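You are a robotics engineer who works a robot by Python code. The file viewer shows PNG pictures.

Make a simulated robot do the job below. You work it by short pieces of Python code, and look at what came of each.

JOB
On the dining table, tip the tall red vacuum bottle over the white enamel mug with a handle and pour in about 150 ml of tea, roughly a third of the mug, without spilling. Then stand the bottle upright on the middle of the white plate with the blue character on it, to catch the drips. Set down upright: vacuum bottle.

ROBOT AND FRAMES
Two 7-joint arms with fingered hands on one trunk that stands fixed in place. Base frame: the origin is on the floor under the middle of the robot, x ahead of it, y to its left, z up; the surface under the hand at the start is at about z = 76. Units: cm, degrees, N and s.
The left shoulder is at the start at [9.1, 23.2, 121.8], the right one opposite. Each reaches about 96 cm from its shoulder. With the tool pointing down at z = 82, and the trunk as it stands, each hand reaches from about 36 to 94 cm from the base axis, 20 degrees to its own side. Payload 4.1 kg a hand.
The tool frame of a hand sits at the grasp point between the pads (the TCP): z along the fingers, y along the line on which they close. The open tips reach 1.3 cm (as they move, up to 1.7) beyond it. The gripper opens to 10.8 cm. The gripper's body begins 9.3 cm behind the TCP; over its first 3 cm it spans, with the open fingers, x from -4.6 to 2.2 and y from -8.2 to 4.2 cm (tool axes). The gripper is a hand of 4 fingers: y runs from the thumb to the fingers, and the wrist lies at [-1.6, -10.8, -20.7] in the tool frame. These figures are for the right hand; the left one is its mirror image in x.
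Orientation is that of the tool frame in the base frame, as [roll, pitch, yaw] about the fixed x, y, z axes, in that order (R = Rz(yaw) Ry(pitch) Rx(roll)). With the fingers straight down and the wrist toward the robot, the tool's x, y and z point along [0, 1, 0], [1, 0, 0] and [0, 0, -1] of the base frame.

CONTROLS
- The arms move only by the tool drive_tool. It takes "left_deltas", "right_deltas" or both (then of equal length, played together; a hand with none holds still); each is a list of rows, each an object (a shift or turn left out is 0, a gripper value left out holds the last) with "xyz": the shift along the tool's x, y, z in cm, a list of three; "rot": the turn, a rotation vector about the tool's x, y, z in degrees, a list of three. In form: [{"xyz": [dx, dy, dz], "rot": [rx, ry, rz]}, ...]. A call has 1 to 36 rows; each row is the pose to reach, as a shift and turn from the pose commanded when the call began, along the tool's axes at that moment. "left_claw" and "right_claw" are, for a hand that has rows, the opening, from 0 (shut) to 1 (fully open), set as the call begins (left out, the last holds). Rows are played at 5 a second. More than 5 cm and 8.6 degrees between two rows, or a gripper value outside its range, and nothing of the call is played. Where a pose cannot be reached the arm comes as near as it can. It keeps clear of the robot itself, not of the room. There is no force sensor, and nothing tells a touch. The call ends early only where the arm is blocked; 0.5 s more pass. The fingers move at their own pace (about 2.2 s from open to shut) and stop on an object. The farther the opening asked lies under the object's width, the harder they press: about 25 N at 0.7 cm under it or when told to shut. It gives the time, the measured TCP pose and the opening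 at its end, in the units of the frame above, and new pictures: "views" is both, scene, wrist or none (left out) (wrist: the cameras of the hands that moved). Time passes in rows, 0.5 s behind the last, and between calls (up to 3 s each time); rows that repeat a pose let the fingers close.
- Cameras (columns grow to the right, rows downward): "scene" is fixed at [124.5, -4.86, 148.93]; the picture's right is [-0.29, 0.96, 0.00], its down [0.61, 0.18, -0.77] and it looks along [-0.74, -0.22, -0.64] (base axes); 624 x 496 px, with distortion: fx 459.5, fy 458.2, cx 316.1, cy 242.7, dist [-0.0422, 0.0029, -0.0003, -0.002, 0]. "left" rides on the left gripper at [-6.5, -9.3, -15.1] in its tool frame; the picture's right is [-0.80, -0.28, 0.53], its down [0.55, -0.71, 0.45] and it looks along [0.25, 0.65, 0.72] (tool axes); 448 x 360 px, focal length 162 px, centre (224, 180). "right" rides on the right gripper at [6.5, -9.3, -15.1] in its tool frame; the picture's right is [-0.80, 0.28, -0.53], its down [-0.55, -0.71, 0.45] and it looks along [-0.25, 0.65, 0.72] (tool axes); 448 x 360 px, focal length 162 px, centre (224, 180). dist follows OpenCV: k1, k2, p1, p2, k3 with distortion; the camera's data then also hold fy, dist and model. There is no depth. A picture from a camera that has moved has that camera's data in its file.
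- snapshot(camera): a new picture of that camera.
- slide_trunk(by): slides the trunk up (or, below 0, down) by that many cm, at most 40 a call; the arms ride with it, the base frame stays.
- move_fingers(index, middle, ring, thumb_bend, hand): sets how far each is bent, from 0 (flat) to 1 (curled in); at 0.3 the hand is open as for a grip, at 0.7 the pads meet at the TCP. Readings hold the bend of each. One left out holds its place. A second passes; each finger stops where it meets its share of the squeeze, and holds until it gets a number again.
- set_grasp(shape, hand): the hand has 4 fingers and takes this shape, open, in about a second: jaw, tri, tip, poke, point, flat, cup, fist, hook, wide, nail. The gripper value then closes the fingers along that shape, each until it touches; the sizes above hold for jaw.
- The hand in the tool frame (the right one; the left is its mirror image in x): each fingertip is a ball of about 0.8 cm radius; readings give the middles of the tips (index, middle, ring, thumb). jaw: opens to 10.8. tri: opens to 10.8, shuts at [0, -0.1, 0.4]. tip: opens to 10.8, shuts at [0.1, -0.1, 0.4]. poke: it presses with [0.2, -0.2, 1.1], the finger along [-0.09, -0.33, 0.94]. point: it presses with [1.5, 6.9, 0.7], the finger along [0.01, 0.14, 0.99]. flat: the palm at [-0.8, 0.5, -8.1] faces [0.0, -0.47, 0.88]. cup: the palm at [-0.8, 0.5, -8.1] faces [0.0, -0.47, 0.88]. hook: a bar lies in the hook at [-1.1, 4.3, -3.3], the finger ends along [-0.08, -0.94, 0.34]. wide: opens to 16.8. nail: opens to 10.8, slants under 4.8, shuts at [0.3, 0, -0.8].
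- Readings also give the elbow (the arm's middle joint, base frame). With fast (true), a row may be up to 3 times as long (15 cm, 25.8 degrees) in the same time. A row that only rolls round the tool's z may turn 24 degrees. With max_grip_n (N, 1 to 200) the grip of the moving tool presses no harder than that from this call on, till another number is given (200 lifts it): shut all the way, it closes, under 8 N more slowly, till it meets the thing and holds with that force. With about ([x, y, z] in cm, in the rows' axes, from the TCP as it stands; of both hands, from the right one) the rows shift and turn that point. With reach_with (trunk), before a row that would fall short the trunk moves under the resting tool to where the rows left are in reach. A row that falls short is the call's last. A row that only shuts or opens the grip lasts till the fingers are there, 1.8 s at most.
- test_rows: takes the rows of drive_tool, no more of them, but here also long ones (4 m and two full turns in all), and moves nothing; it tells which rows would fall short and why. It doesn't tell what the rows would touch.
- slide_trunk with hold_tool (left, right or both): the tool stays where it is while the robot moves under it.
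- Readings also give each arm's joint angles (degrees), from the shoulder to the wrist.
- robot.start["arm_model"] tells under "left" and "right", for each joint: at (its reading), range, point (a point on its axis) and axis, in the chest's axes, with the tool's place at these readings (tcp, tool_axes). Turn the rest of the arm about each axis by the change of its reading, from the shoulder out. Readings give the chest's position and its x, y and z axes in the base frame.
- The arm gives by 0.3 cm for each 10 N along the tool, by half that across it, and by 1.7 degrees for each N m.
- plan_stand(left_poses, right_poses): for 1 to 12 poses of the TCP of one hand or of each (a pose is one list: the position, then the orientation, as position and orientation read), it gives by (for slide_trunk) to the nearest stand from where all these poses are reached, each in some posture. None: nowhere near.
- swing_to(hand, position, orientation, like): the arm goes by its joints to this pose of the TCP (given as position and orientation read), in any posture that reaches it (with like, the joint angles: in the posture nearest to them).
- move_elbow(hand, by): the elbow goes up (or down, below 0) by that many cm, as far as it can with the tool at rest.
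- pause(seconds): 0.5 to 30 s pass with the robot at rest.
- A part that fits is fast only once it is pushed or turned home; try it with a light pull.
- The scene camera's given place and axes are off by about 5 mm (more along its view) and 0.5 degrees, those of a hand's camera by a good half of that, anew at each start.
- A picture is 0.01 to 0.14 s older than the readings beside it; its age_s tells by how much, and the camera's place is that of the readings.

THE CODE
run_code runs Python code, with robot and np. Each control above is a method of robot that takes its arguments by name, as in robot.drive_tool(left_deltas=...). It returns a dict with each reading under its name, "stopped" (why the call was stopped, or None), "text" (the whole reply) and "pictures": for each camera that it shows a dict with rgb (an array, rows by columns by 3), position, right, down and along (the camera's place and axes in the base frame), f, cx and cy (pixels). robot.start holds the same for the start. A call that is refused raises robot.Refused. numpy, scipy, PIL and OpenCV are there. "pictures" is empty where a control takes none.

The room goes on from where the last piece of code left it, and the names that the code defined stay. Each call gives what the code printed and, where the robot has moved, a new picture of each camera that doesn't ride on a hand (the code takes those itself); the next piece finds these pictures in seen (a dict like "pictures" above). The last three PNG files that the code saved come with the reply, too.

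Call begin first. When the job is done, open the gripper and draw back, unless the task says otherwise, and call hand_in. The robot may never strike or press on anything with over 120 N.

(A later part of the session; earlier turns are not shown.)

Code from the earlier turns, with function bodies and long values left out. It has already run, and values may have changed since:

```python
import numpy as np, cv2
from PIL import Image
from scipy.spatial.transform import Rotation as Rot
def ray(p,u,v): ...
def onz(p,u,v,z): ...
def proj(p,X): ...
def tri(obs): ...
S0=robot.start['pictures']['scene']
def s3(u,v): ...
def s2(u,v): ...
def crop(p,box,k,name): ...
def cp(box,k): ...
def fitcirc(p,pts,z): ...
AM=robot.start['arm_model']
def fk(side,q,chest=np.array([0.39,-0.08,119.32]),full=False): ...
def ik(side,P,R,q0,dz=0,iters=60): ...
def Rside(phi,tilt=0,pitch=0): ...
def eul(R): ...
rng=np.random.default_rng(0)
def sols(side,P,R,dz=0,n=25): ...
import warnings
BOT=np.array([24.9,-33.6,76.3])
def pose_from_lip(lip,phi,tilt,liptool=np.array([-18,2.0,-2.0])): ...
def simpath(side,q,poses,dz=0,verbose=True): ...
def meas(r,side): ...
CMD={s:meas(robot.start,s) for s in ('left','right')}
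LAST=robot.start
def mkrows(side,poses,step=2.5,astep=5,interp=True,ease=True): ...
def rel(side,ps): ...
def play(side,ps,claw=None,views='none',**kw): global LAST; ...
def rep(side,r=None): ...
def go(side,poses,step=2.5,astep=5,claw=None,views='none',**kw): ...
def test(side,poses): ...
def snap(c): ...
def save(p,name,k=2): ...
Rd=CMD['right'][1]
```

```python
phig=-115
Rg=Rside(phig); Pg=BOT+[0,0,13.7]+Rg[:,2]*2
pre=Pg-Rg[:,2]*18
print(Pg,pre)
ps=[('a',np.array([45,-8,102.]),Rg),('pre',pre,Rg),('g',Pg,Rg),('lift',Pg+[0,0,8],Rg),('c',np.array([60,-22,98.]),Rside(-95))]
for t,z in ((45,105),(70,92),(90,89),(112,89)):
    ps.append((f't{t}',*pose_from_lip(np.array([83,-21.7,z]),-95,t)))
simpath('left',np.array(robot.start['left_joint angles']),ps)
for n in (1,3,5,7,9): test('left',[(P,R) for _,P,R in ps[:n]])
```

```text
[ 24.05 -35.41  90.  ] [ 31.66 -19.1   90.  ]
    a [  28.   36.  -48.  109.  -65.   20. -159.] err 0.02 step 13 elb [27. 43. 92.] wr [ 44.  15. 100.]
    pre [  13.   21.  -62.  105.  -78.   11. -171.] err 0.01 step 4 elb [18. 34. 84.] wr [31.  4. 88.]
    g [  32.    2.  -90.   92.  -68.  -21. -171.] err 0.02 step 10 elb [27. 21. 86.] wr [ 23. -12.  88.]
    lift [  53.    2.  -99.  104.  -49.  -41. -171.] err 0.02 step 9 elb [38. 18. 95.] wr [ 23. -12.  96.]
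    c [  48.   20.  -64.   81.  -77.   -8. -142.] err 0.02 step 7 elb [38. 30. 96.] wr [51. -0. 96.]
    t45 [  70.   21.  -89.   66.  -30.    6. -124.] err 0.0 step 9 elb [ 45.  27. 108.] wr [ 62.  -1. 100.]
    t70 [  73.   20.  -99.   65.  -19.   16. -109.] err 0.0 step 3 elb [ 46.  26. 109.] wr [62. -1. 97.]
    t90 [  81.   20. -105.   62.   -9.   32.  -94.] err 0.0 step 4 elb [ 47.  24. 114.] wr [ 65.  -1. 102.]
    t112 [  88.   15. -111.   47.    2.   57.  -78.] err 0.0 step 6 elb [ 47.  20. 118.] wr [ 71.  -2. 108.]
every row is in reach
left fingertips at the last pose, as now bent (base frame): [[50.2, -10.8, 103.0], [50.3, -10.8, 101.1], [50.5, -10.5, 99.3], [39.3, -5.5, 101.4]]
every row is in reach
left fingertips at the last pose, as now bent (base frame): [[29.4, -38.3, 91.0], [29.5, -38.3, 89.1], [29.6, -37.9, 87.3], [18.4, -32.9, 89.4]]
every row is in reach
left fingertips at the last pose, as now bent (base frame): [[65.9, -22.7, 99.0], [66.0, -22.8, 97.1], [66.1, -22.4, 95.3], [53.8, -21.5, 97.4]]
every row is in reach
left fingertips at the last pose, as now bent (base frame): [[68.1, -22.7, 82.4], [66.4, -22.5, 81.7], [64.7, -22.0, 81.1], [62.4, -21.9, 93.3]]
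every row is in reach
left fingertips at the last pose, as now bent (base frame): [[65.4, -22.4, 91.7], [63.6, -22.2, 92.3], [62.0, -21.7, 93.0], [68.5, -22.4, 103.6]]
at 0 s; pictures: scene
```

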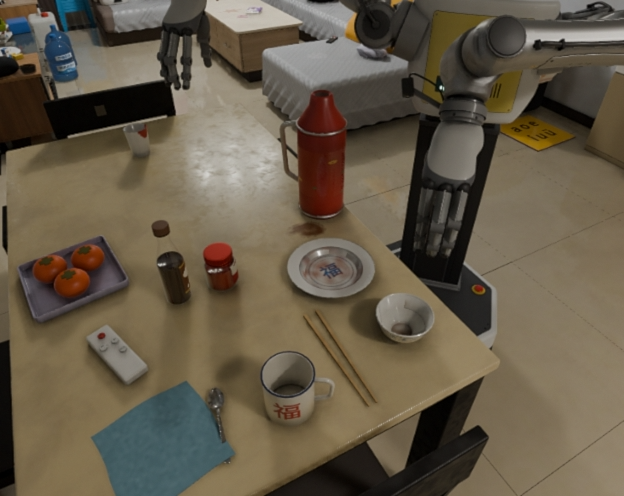

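```python
r=go('left',[([48,-8,104.],Rg)],step=3,astep=7)
r=robot.set_grasp(shape='wide',hand='left'); print(r['text'])
Lw=snap('left'); save(Lw,'l.png'); Sw=snap('scene'); save(Sw,'s.png',3)
for c in (0.85,0.7,0.6,0.5,0.3):
    r=play('left',[CMD['left']]*3,claw=c); print(c,r['left_finger_gap'],r['left_bend'],r['left_fingertips'])
    if c==0.6: Sw2=snap('scene'); save(Sw2,'s2.png',3)
r=play('left',[CMD['left']]*8,claw=1); print(r['left_finger_gap'])
```

```text
left t 4.9 P [ 47.79  -7.75 104.05] dP [-0.21  0.25  0.05] dR [-0.08 -0.39  0.  ] q [30.8, 35.4, -45.0, 107.0, -65.5, 23.6, -155.7] elb [28.93, 42.31, 92.81] gap 10.78 chest [0.2, -0.13, 119.24]
clock: 5.8
left_position: [47.8, -7.76, 104.04]
left_orientation: [103.3, 89.6, -11.7]
left_finger_gap: 16.67
left_shape: wide
left_bend: [0.12, 0.15, 0.13, 0.0]
left_fingertips: [[-0.88, 9.08, -1.91], [1.06, 8.88, -1.67], [2.74, 8.83, -1.94], [0.99, -8.92, -1.52]]
left_joint angles: [30.8, 35.4, -45.0, 107.0, -65.5, 23.6, -155.7]
left_elbow: [28.93, 42.31, 92.81]
right_position: [44.19, -53.31, 117.25]
right_orientation: [-179.8, 0.0, 90.0]
right_finger_gap: 10.77
right_shape: jaw
right_bend: [0.3, 0.3, 0.3, 0.3]
right_fingertips: [[0.97, 6.18, 0.43], [-1.0, 6.19, 0.33], [-2.83, 6.1, 0.02], [-0.7, -6.1, 0.21]]
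right_joint angles: [18.6, 146.8, -50.3, 112.6, -12.4, 28.3, 138.0]
right_elbow: [2.26, -47.11, 149.94]
trunk travel left (down, up): [-70.0, 24.0]
chest position: [0.21, -0.13, 119.24]
chest axes: [[1.0, 0.0, -0.0026], [0.0, 1.0, 0.0011], [0.0026, -0.0011, 1.0]]
0.85 14.46 [0.21, 0.21, 0.2, 0.0] [[-0.95, 7.91, -0.8], [1.0, 7.96, -0.68], [2.84, 7.86, -1.14], [0.95, -8.04, -0.74]]
0.7 11.6 [0.28, 0.28, 0.27, 0.37] [[-0.75, 6.62, 0.2], [1.09, 6.64, 0.21], [2.71, 6.76, -0.26], [0.83, -6.58, 0.02]]
0.6 9.93 [0.33, 0.33, 0.33, 0.34] [[-0.88, 5.82, 0.42], [1.05, 5.77, 0.37], [2.68, 5.95, 0.0], [0.67, -5.77, 0.22]]
0.5 8.47 [0.39, 0.39, 0.38, 0.38] [[-0.81, 5.0, 0.44], [1.0, 5.09, 0.45], [2.62, 5.14, 0.01], [0.59, -4.87, 0.32]]
0.3 5.02 [0.51, 0.51, 0.51, 0.51] [[-0.8, 3.29, 0.35], [1.0, 3.32, 0.46], [2.69, 3.34, -0.05], [0.31, -3.3, 0.29]]
16.52
at 17 s; pictures: scene, l.png, s.png, s2.png
```

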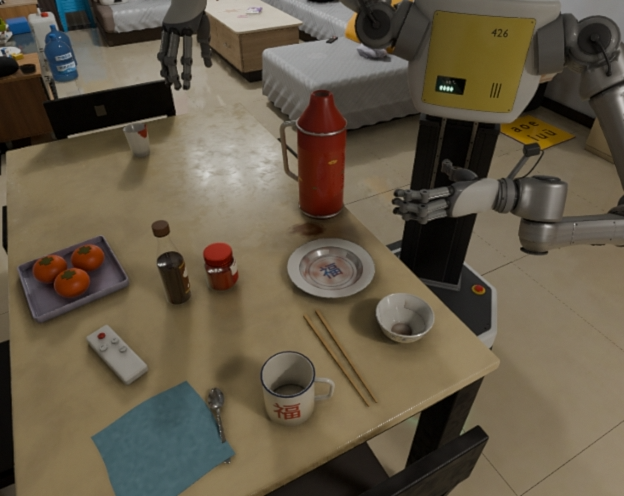

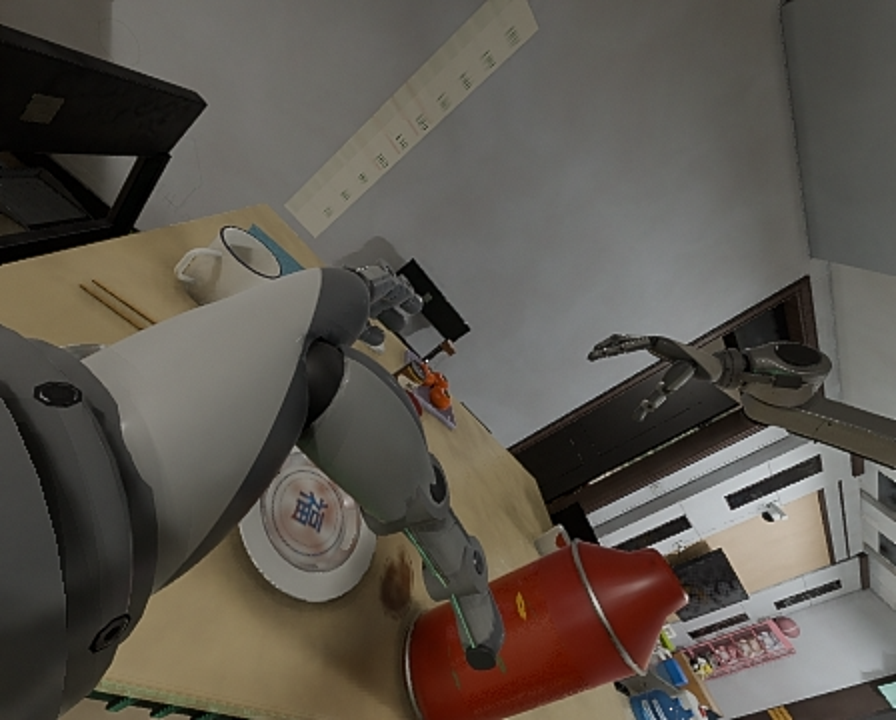

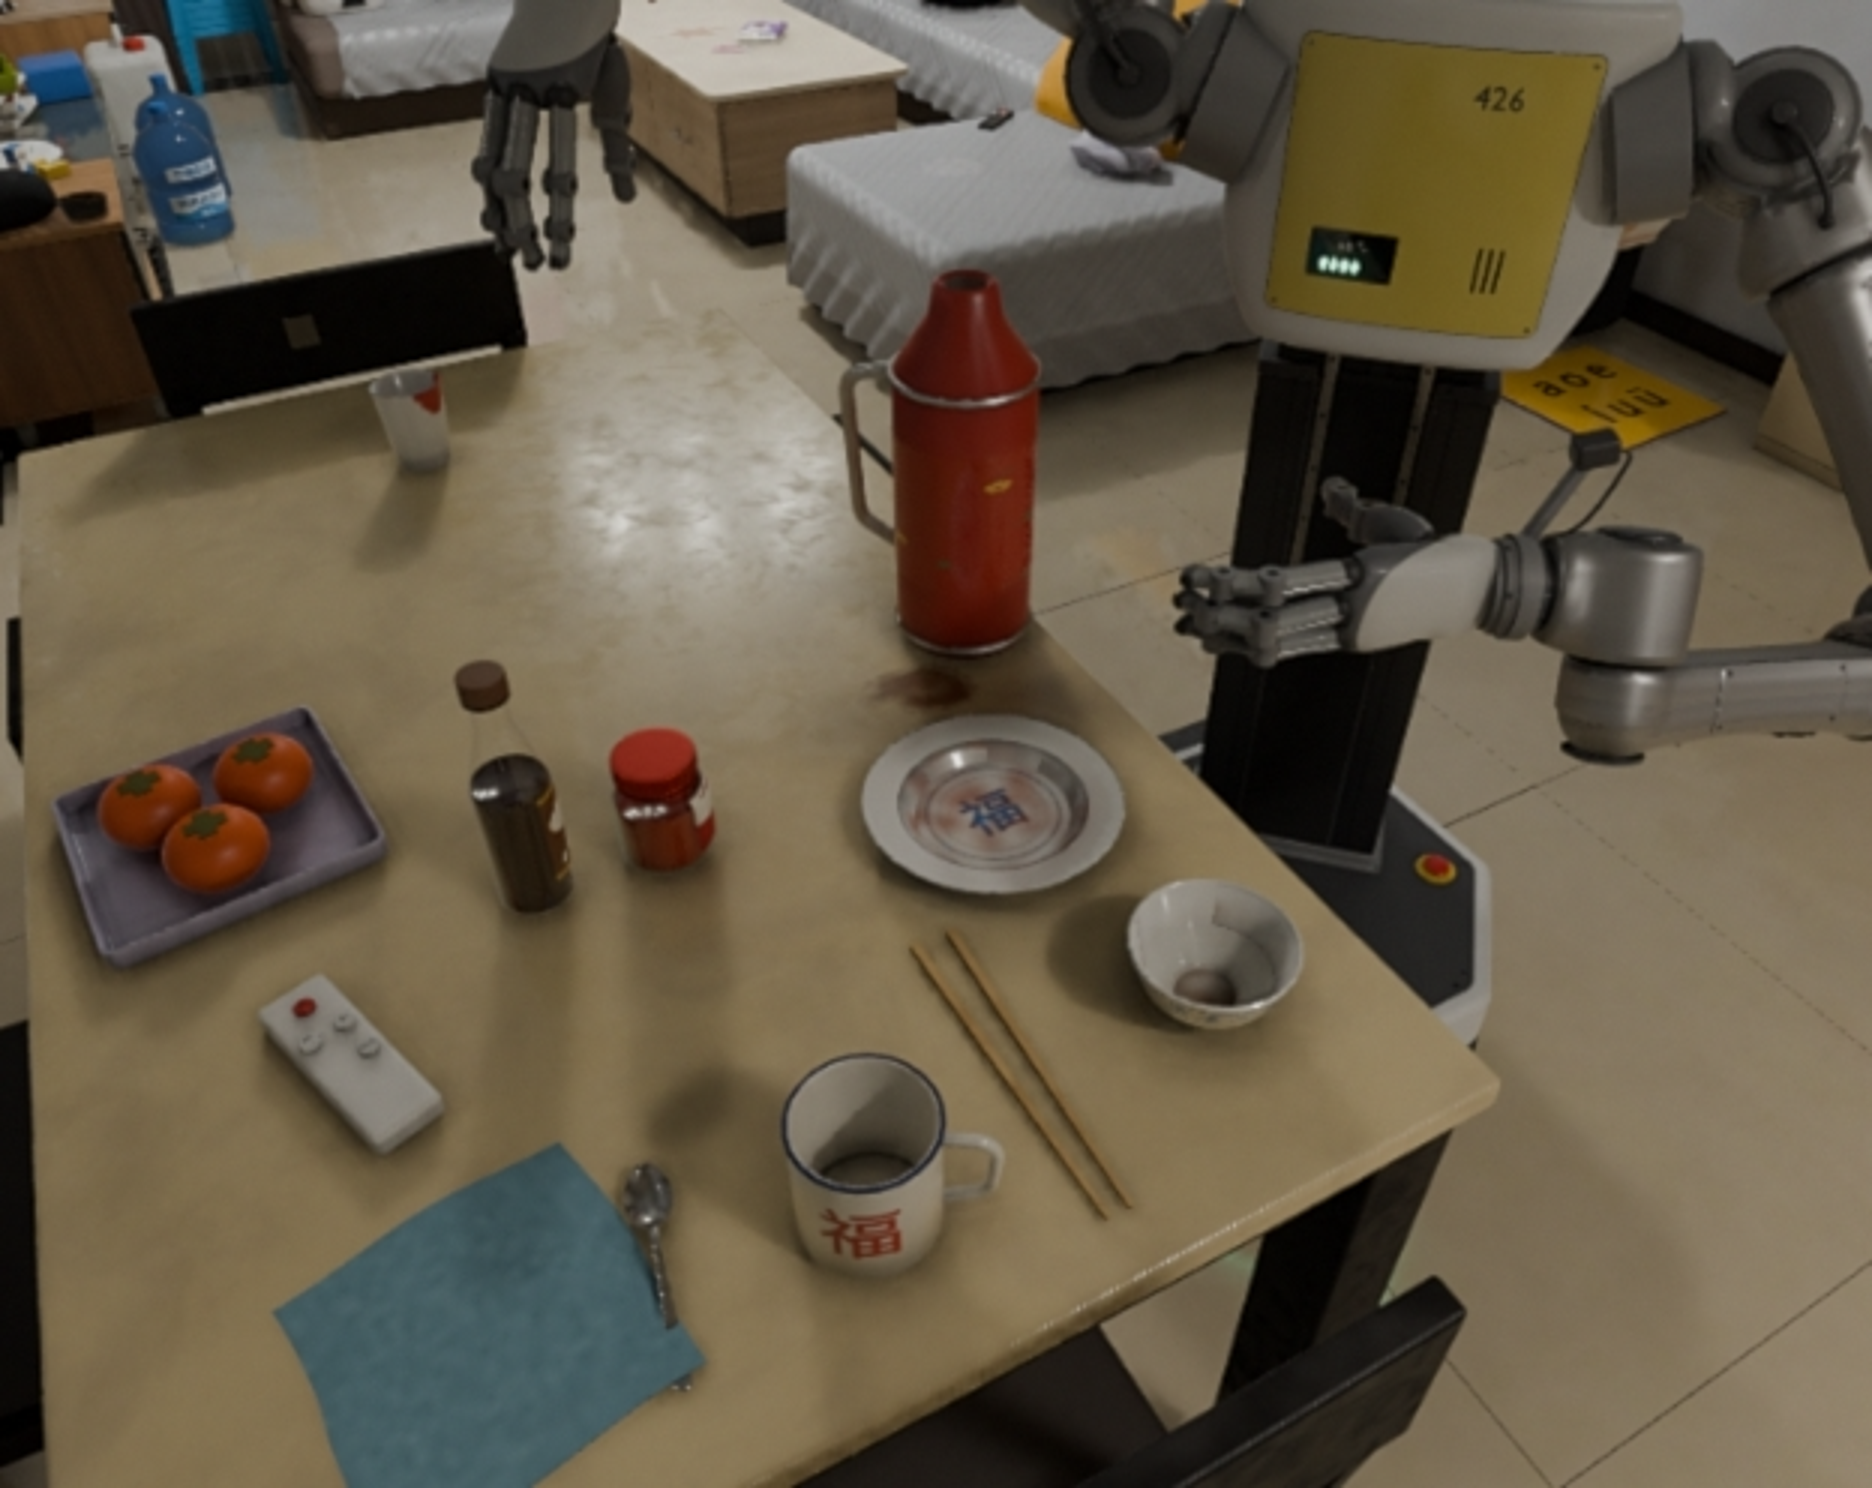

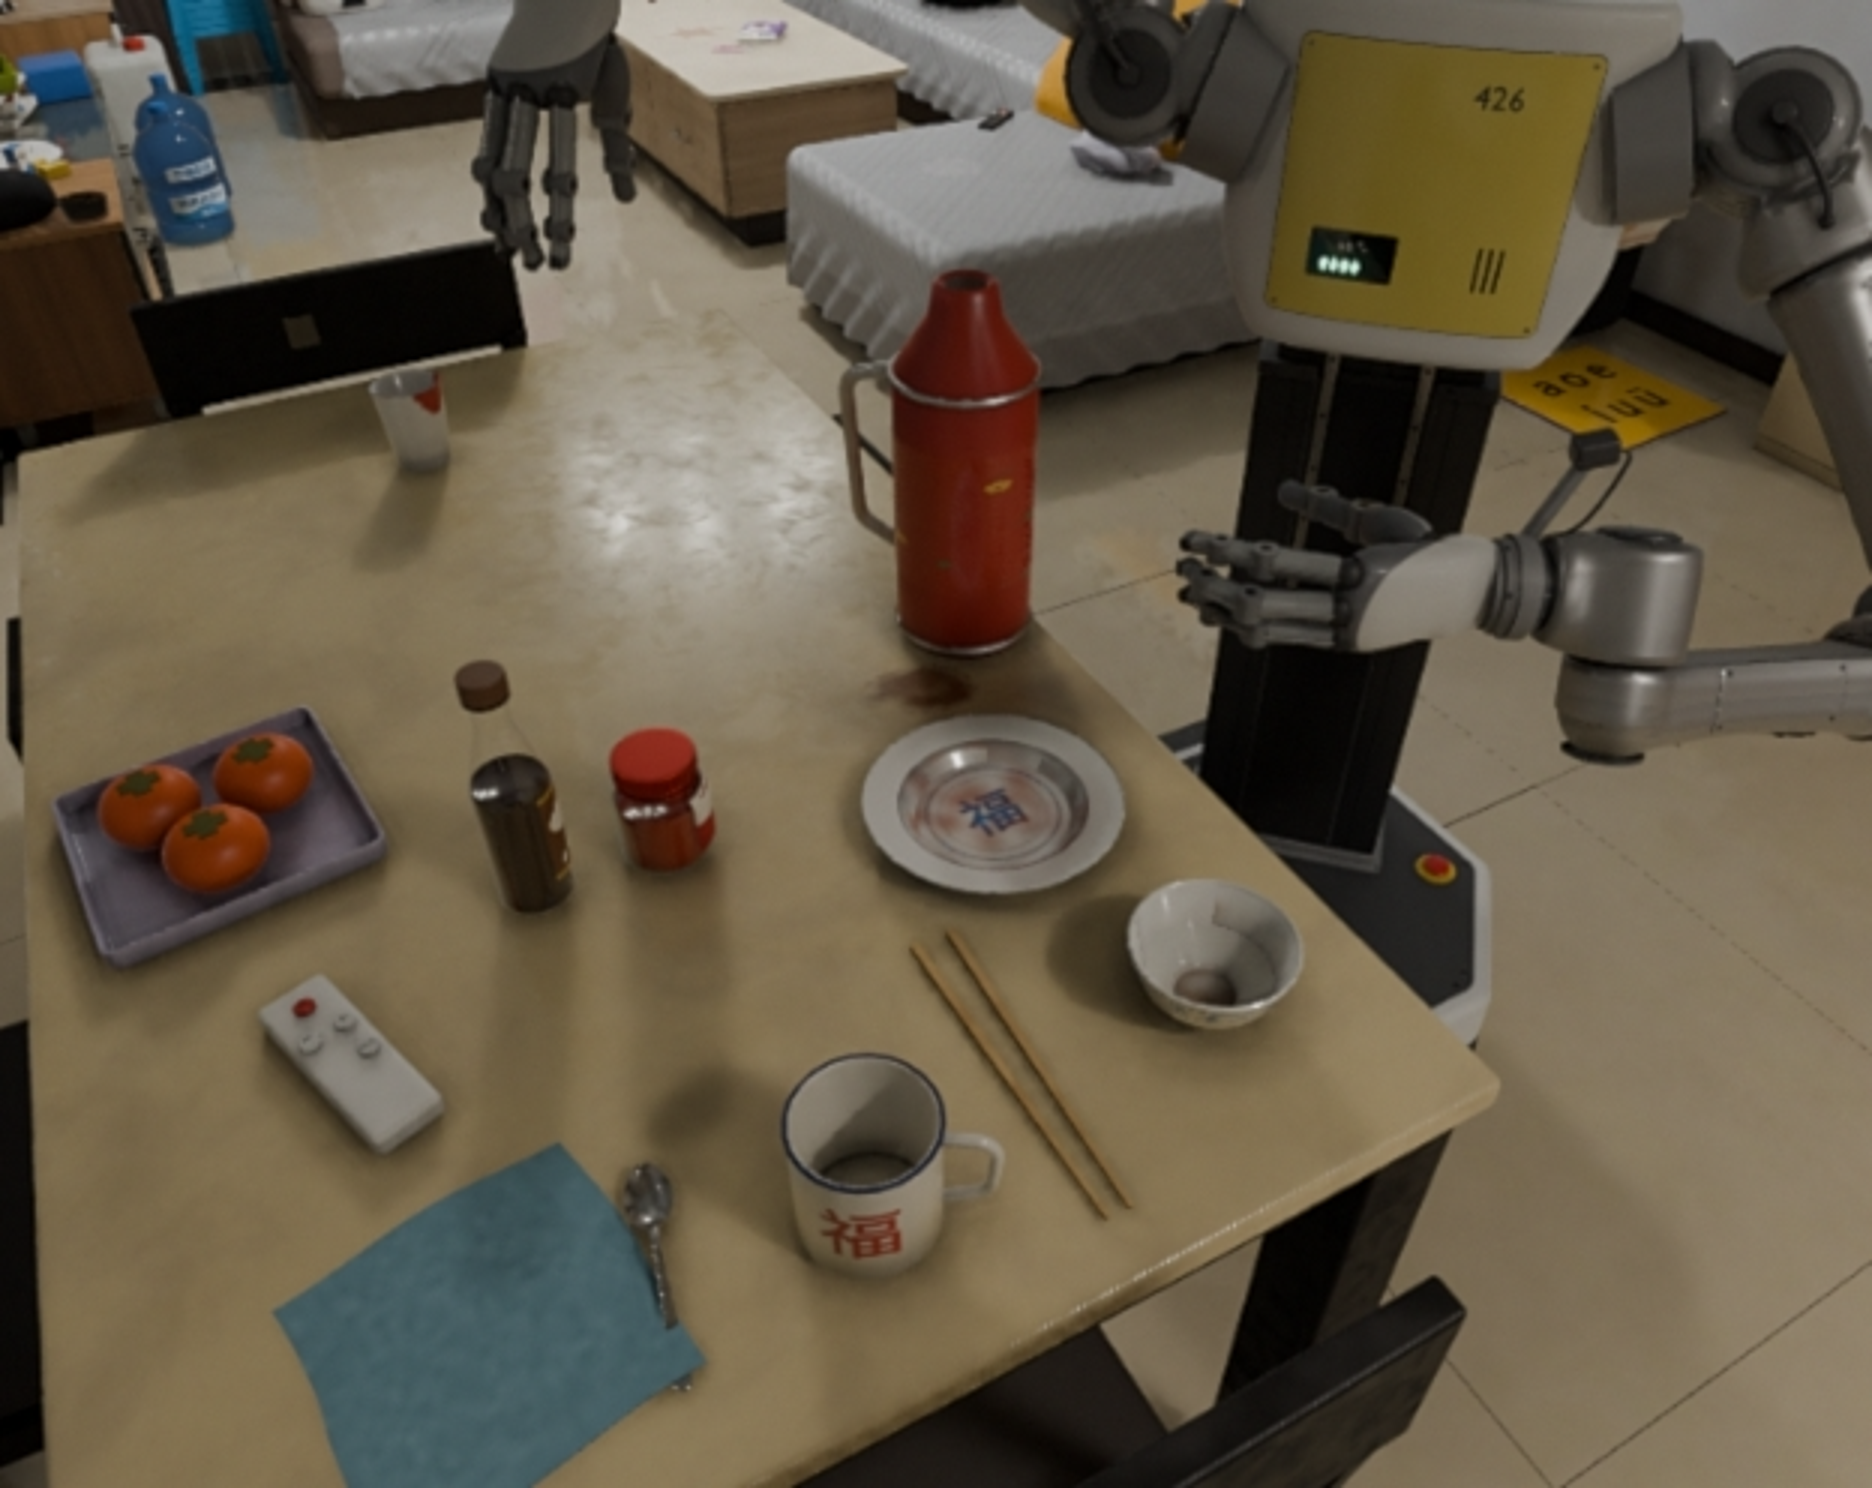

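```python
def Rdown(yaw): return Rot.from_euler('xyz',[180,0,yaw],degrees=True).as_matrix()
wp=[([58,-45,120.],Rdown(100)),([60,-18,121.],Rdown(135))]
test('right',wp)
simpath('right',np.array(LAST['right_joint angles']),[('a',np.array(P),R) for P,R in wp])
P,R,pts,axs=fk('left',LAST['left_joint angles'],np.array(LAST['chest position']),True)
print(pts,axs)
print(proj(Sw,[pts[5]+axs[5]*t for t in (-4,0,4,6.5,10,12)])*3+1)
```

```text
every row is in reach
right fingertips at the last pose, as now bent (base frame): [[63.5, -13.0, 120.8], [64.9, -14.3, 120.8], [66.2, -15.6, 121.2], [56.0, -22.8, 121.0]]
    a [-14. 146. -12.  95.  -8.  33. 142.] err 0.02 step 7 elb [ 15. -46. 149.] wr [ 48. -48. 141.]
    a [-46. 146.  50.  90. -33.  44. 154.] err 0.77 step 11 elb [ 25. -46. 144.] wr [ 53. -28. 142.]
[[  6.81  16.65 119.27]
 [  7.93  23.92 119.56]
 [ 13.52  30.12 111.67]
 [ 28.82  42.4   93.15]
 [ 36.73  34.72  92.82]
 [ 46.35  15.75 102.52]
 [ 47.49  10.38 102.53]] [[ 0.   -0.96 -0.3 ]
 [ 0.86 -0.15  0.49]
 [-0.49 -0.54  0.69]
 [-0.49 -0.48 -0.73]
 [-0.55  0.82 -0.17]
 [ 0.41  0.09 -0.91]
 [-0.21  0.98 -0.  ]]
[[1656.05  528.27]
 [1645.44  594.  ]
 [1634.93  658.22]
 [1628.42  697.6 ]
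 [1619.38  751.75]
 [1614.25  782.19]]
at 17 s; pictures: scene
```

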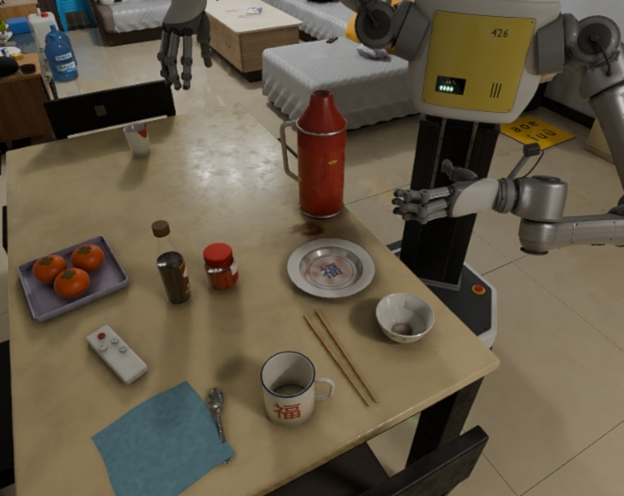

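```python
go('right',wp,step=3,astep=7)
R1=snap('right'); L1=snap('left'); S1=snap('scene')
Pl,Rl=meas(LAST,'left')
def draw(p,curves,name,k=3,box=None):
    im=Image.fromarray(p['rgb'])
    if box is None: box=(0,0,im.width,im.height)
    im=im.crop(box); a=np.array(im.resize((im.width*k,im.height*k),Image.BICUBIC))
    for X,col in curves:
        uv=(proj(p,X)-box[:2]+.5)*k-.5
        for u,v in uv:
            if abs(u)<1e4 and abs(v)<1e4: cv2.circle(a,(int(round(u)),int(round(v))),1 if len(uv)>10 else 3,col,-1)
    Image.fromarray(a).save(name)
th=np.linspace(0,2*np.pi,72,endpoint=False)
def toolcirc(P,R,x,y,z,r): return P+np.stack([np.full_like(th,x),y+r*np.cos(th),z+r*np.sin(th)],1)@R.T
def hcirc(c,r): return np.array(c)+np.stack([r*np.cos(th),r*np.sin(th),0*th],1)
tips=Pl+np.array(LAST['left_fingertips'])@Rl.T
draw(R1,[(toolcirc(Pl,Rl,0,0,-2,5.9),(0,255,0)),(tips,(255,0,0)),(Pl+np.array([[0.8,0.5,-8.1]])@Rl.T,(0,0,255))],'r.png',3)
```

```text
right t 21.9 P [ 60.07 -18.1  121.1 ] dP [ 0.07 -0.1   0.1 ] dR [-0.21  0.07 -0.5 ] q [-45.4, 146.4, 50.5, 90.1, -34.4, 44.9, 156.1] elb [25.08, -45.59, 144.58] gap 10.77 chest [0.38, -0.12, 119.28]
at 22 s; pictures: scene, r.png
```

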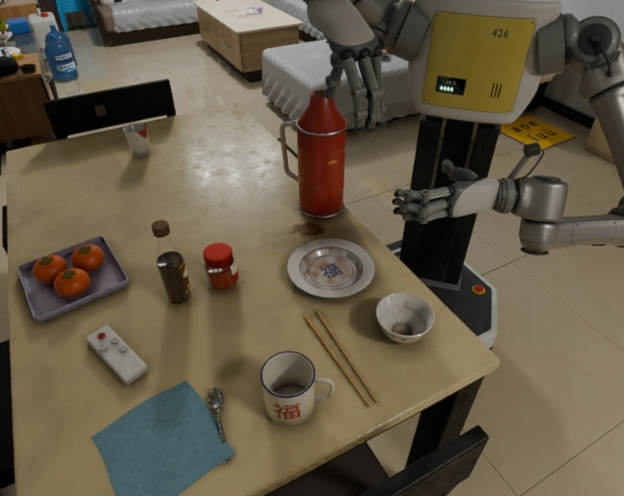

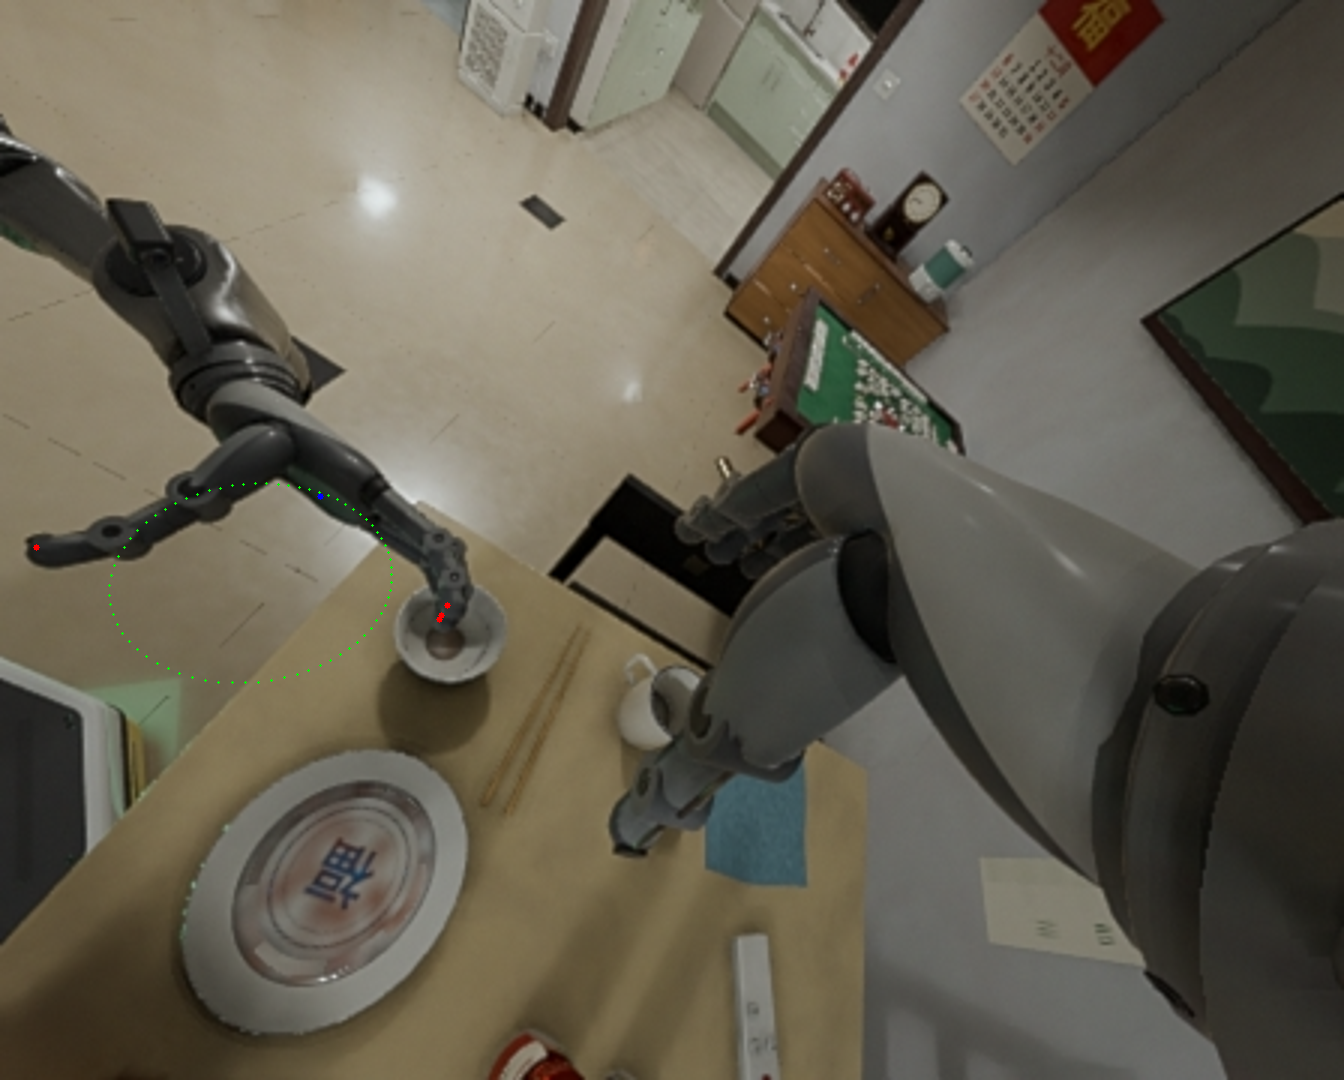

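```python
def rectify(p,O,ex,ey,xr,yr,k=25):
    xs=np.arange(xr[0],xr[1],1/k); ys=np.arange(yr[1],yr[0],-1/k)
    X,Y=np.meshgrid(xs,ys); W=O+X.reshape(-1,1)*ex+Y.reshape(-1,1)*ey
    uv=proj(p,W).astype(np.float32)
    im=cv2.remap(p['rgb'],uv[:,0].reshape(X.shape),uv[:,1].reshape(X.shape),cv2.INTER_CUBIC)
    f=lambda x,y:(int(round((x-xr[0])*k)),int(round((yr[1]-y)*k)))
    return np.ascontiguousarray(im),f
def handview(p,Pl,Rl,cy=0,cz=-1,r=5.85,x0=0.5):
    im,f=rectify(p,Pl+Rl[:,0]*x0,Rl[:,1],Rl[:,2],(-13,13),(-15,6),25)
    im=(255*(im/255.)**0.7).astype(np.uint8)
    for y in range(-12,13,2):
        for z in range(-14,6,2): cv2.circle(im,f(y,z),3 if (y==0 or z==0) else 1,(255,0,0),-1)
    cv2.circle(im,f(cy,cz),int(r*25),(0,255,0),1)
    return im
ims=[]
for c in (1,0.85,0.75,0.65):
    r=play('left',[CMD['left']]*4,claw=c); print(c,r['left_finger_gap'],r['left_bend'],r['left_fingertips'])
    ims.append(handview(snap('right'),*meas(r,'left')))
r=play('left',[CMD['left']]*6,claw=1)
Image.fromarray(np.vstack([np.hstack(ims[:2]),np.hstack(ims[2:])])).save('h.png')
```

```text
1 16.52 [0.12, 0.14, 0.11, 0.0] [[-0.93, 9.17, -1.87], [0.91, 9.11, -1.86], [2.63, 9.25, -2.18], [1.02, -9.0, -1.56]]
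0.85 14.42 [0.22, 0.22, 0.19, 0.02] [[-0.87, 7.78, -0.78], [0.9, 7.9, -0.61], [2.64, 8.0, -1.18], [0.95, -7.89, -0.55]]
0.75 12.48 [0.27, 0.26, 0.25, 0.07] [[-0.93, 6.99, -0.14], [1.02, 7.09, -0.13], [2.73, 7.13, -0.49], [0.83, -6.96, -0.28]]
0.65 10.46 [0.3, 0.3, 0.3, 0.33] [[-0.91, 6.29, 0.38], [0.97, 6.18, 0.35], [2.61, 6.33, -0.04], [0.7, -6.25, 0.09]]
at 30 s; pictures: scene, h.png
```

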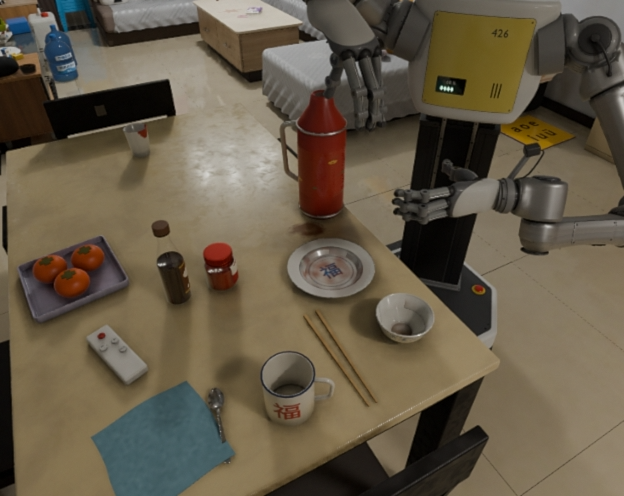

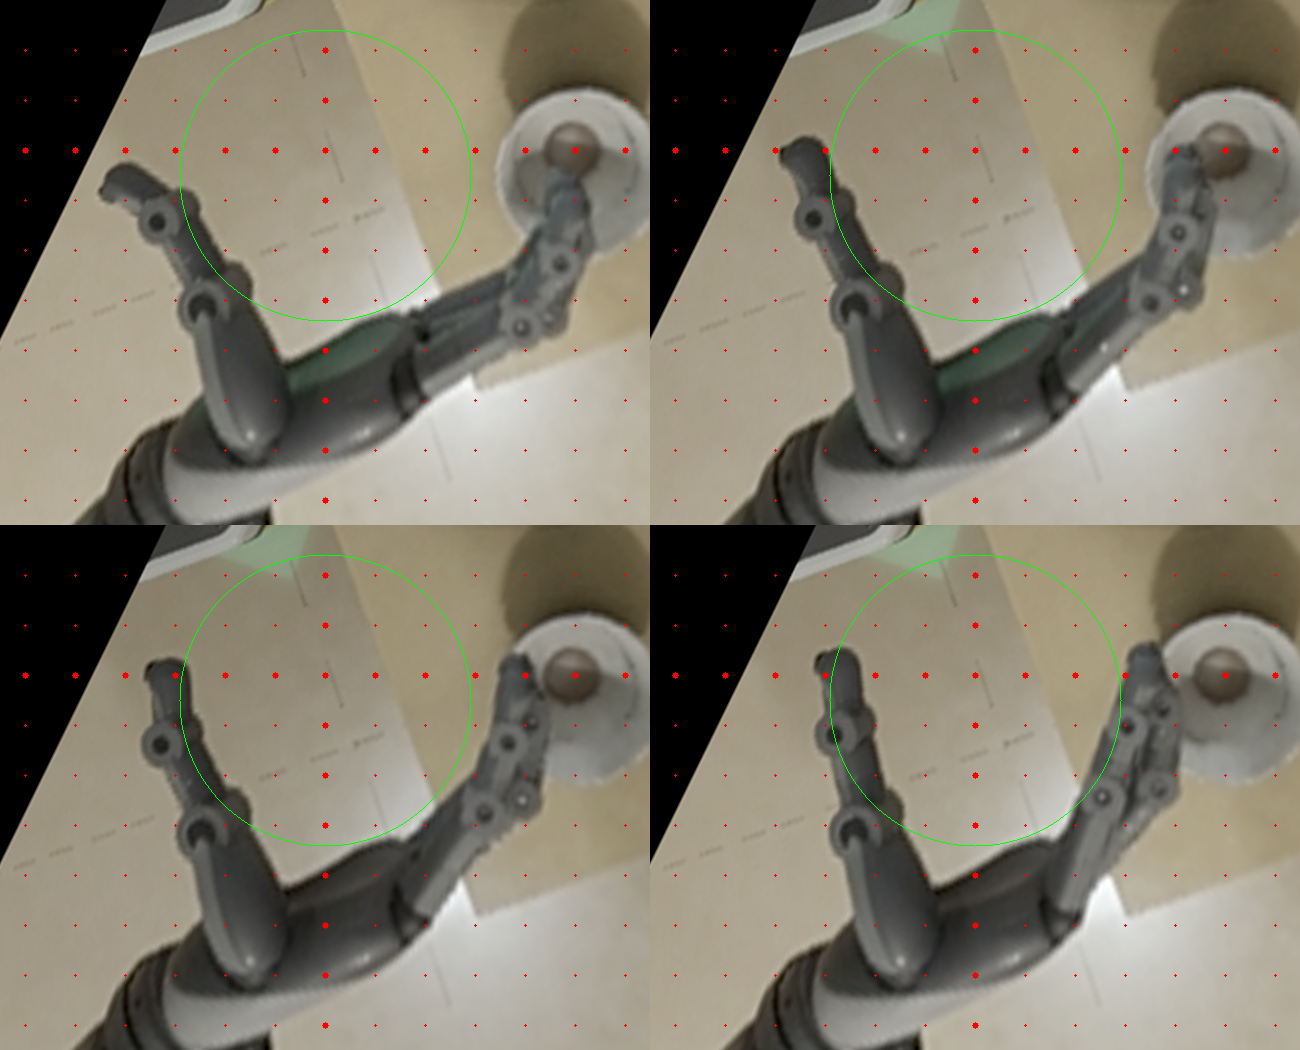

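```python
wp=[([78,-45,115.],Rdown(105))]
test('right',wp)
go('right',wp,step=3,astep=7)
R2=snap('right'); save(R2,'r.png')
def graspP(R,by,bz,h=16.0,B=None):
    B=BOT if B is None else B
    return B+[0,0,h]-R[:,1]*by-R[:,2]*bz
pre=graspP(Rg,2.0,13)
print(pre); test('left',[(pre,Rg)])
go('left',[(pre,Rg)])
L2=snap('left'); S2=snap('scene')
bm=[(hcirc([24.9,-33.6,76.7],6.1),(0,255,0)),(hcirc([24.9,-33.6,100.7],6.0),(0,255,0)),(hcirc([24.9,-33.6,108],2.57),(0,255,0))]
draw(L2,bm,'l.png',3)
```

```text
right hand would fall short: row 1 (row 1: joint 1, 2 at its end (1 is at the shoulder); short by 10.4 cm and 10.0 degrees; another posture of the arm reaches the last pose; with reach_with the robot looks for a place from which the rows are in reach)
right fingertips at the last pose, as now bent (base frame): [[83.5, -42.5, 114.8], [84.1, -44.3, 114.8], [84.5, -46.1, 115.2], [72.1, -47.2, 115.0]]
right t 33.0 P [ 72.41 -37.06 116.74] dP [-5.59  7.94  1.74] dR [0.09 0.03 9.2 ] q [-65.4, 146.3, 54.7, 60.5, -34.3, 49.6, 150.4] elb [29.51, -47.9, 137.66] gap 10.77 chest [0.4, -0.15, 119.33]
[ 28.58 -20.97  92.3 ]
every row is in reach
left fingertips at the last pose, as now bent (base frame): [[37.5, -23.0, 93.3], [37.5, -23.1, 91.5], [37.8, -22.7, 89.6], [21.1, -15.7, 91.3]]
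left t 36.5 P [ 28.49 -20.78  92.33] dP [-0.09  0.19  0.03] dR [-0.04 -0.2   0.2 ] q [39.7, 26.1, -91.8, 111.0, -74.9, -23.1, -156.6] elb [32.8, 35.58, 92.24] gap 16.39 chest [0.43, -0.19, 119.32]
at 37 s; pictures: scene, r.png, l.png
```

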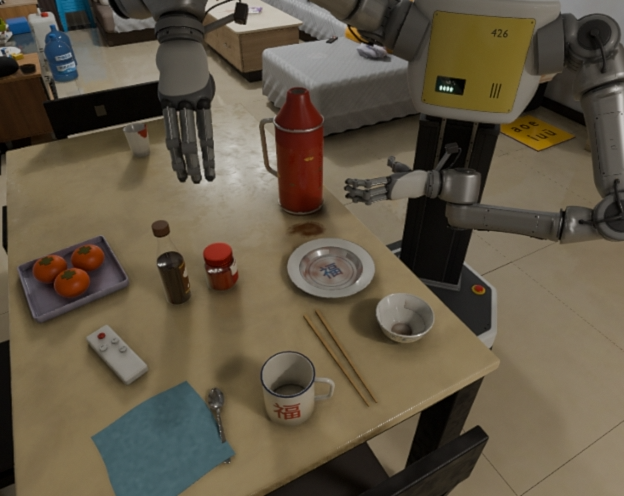

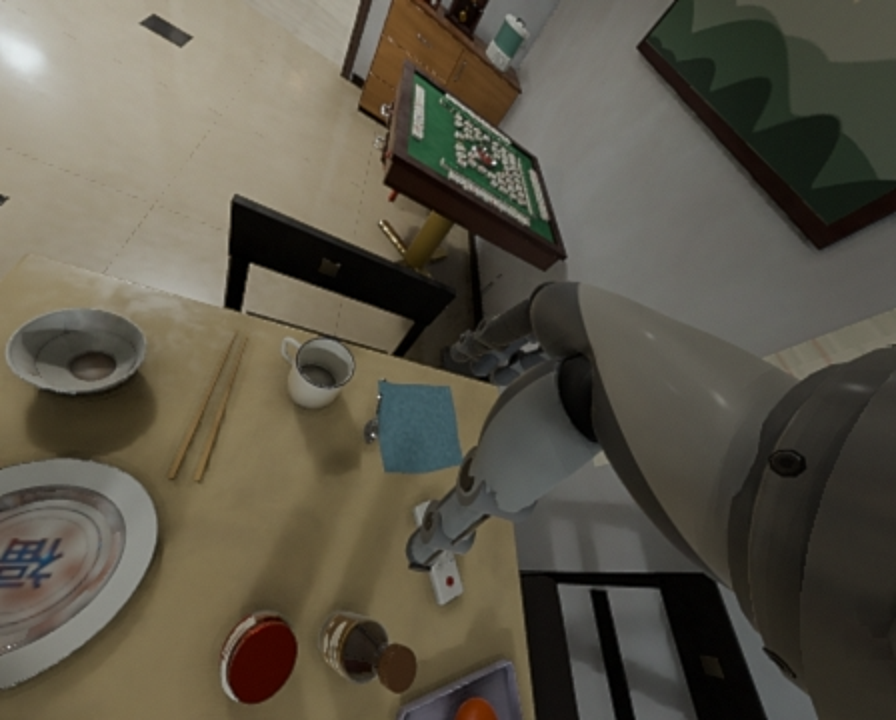

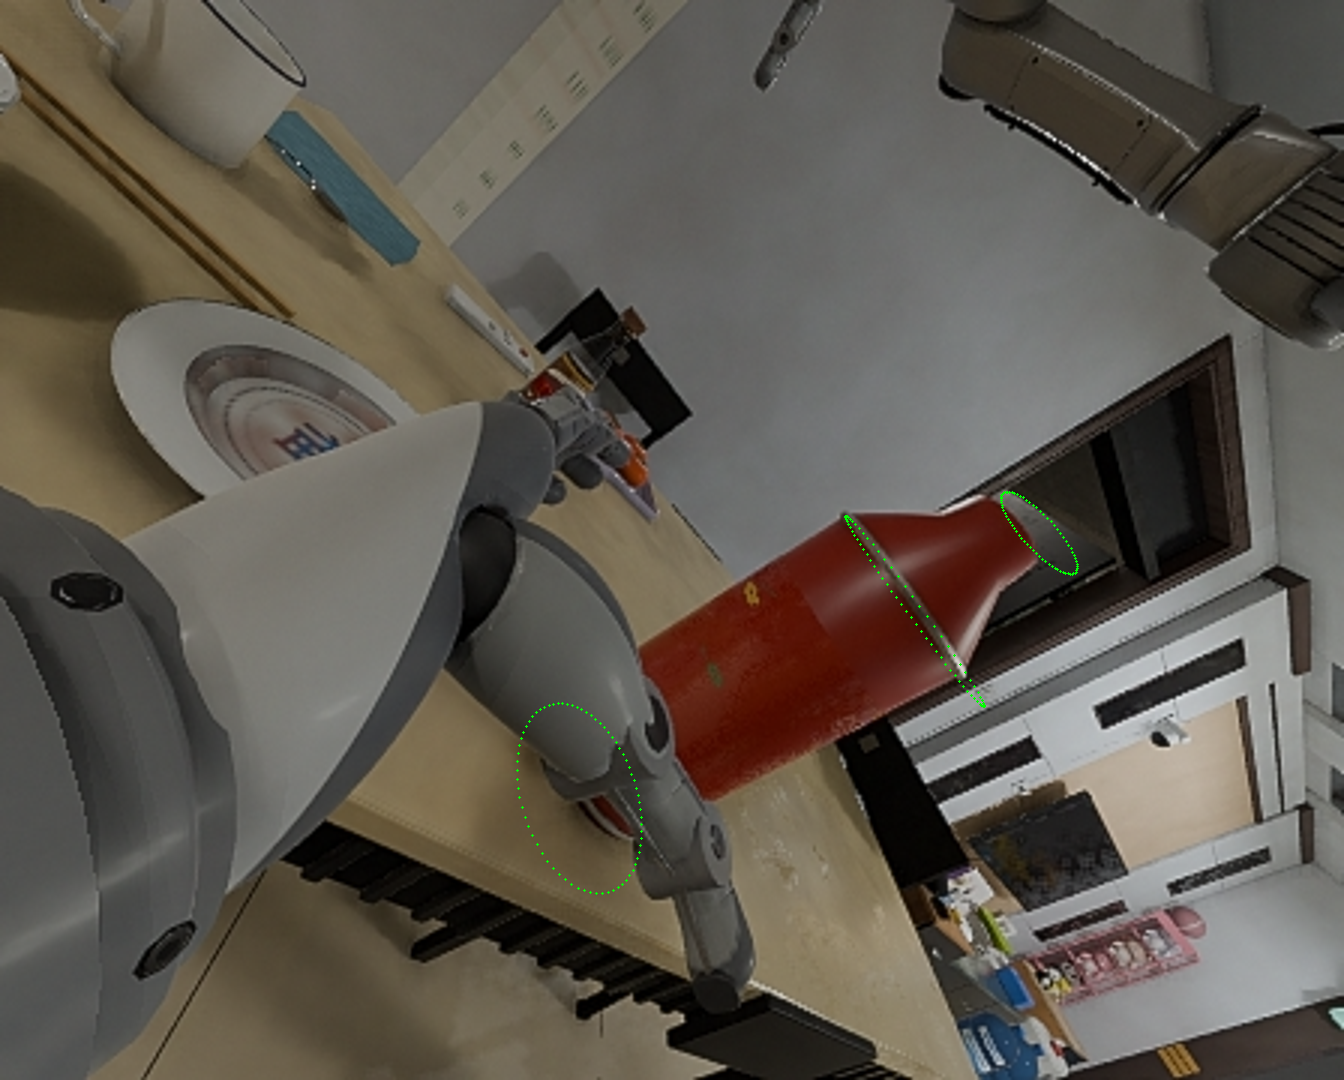

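```python
CMD['right']=meas(LAST,'right')
S3=snap('scene')
a=np.hstack([S1['rgb'][70:260,240:440],S2['rgb'][70:260,240:440],S3['rgb'][70:260,240:440]])
Image.fromarray(a).resize((1800,570),Image.BICUBIC).save('cmp.png')
d=np.abs(cv2.GaussianBlur(S3['rgb'].astype(float),(0,0),1)-cv2.GaussianBlur(S0['rgb'].astype(float),(0,0),1)).max(2)
Image.fromarray(np.clip(d*5,0,255).astype(np.uint8)).resize((1248,992)).save('diff.png')
crop(S3,(240,72,360,232),8,'b.png')
print(LAST['text'])
```

```text
clock: 36.5
left_position: [28.49, -20.78, 92.33]
left_orientation: [103.7, 89.8, -11.1]
left_finger_gap: 16.39
left_shape: wide
left_bend: [0.12, 0.14, 0.1, 0.0]
left_fingertips: [[-0.81, 9.05, -1.88], [0.9, 9.08, -1.85], [2.71, 9.28, -2.37], [0.97, -8.96, -1.57]]
left_joint angles: [39.7, 26.1, -91.8, 111.0, -74.9, -23.1, -156.6]
left_elbow: [32.8, 35.58, 92.24]
right_position: [72.46, -36.99, 116.7]
right_orientation: [180.0, 0.1, 114.3]
right_finger_gap: 10.77
right_shape: jaw
right_bend: [0.3, 0.3, 0.3, 0.3]
right_fingertips: [[0.97, 6.18, 0.43], [-1.0, 6.19, 0.33], [-2.83, 6.1, 0.02], [-0.7, -6.1, 0.21]]
right_joint angles: [-65.3, 146.4, 54.5, 60.5, -34.3, 49.5, 150.4]
right_elbow: [29.37, -47.58, 137.71]
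left joints allow a turn about the tool's z of: [130.0, -360.0]
trunk travel left (down, up): [-70.0, 24.0]
chest position: [0.43, -0.19, 119.32]
chest axes: [[1.0, 0.0, -0.0037], [0.0, 1.0, 0.0014], [0.0037, -0.0014, 1.0]]
at 37 s; pictures: cmp.png, diff.png, b.png
```

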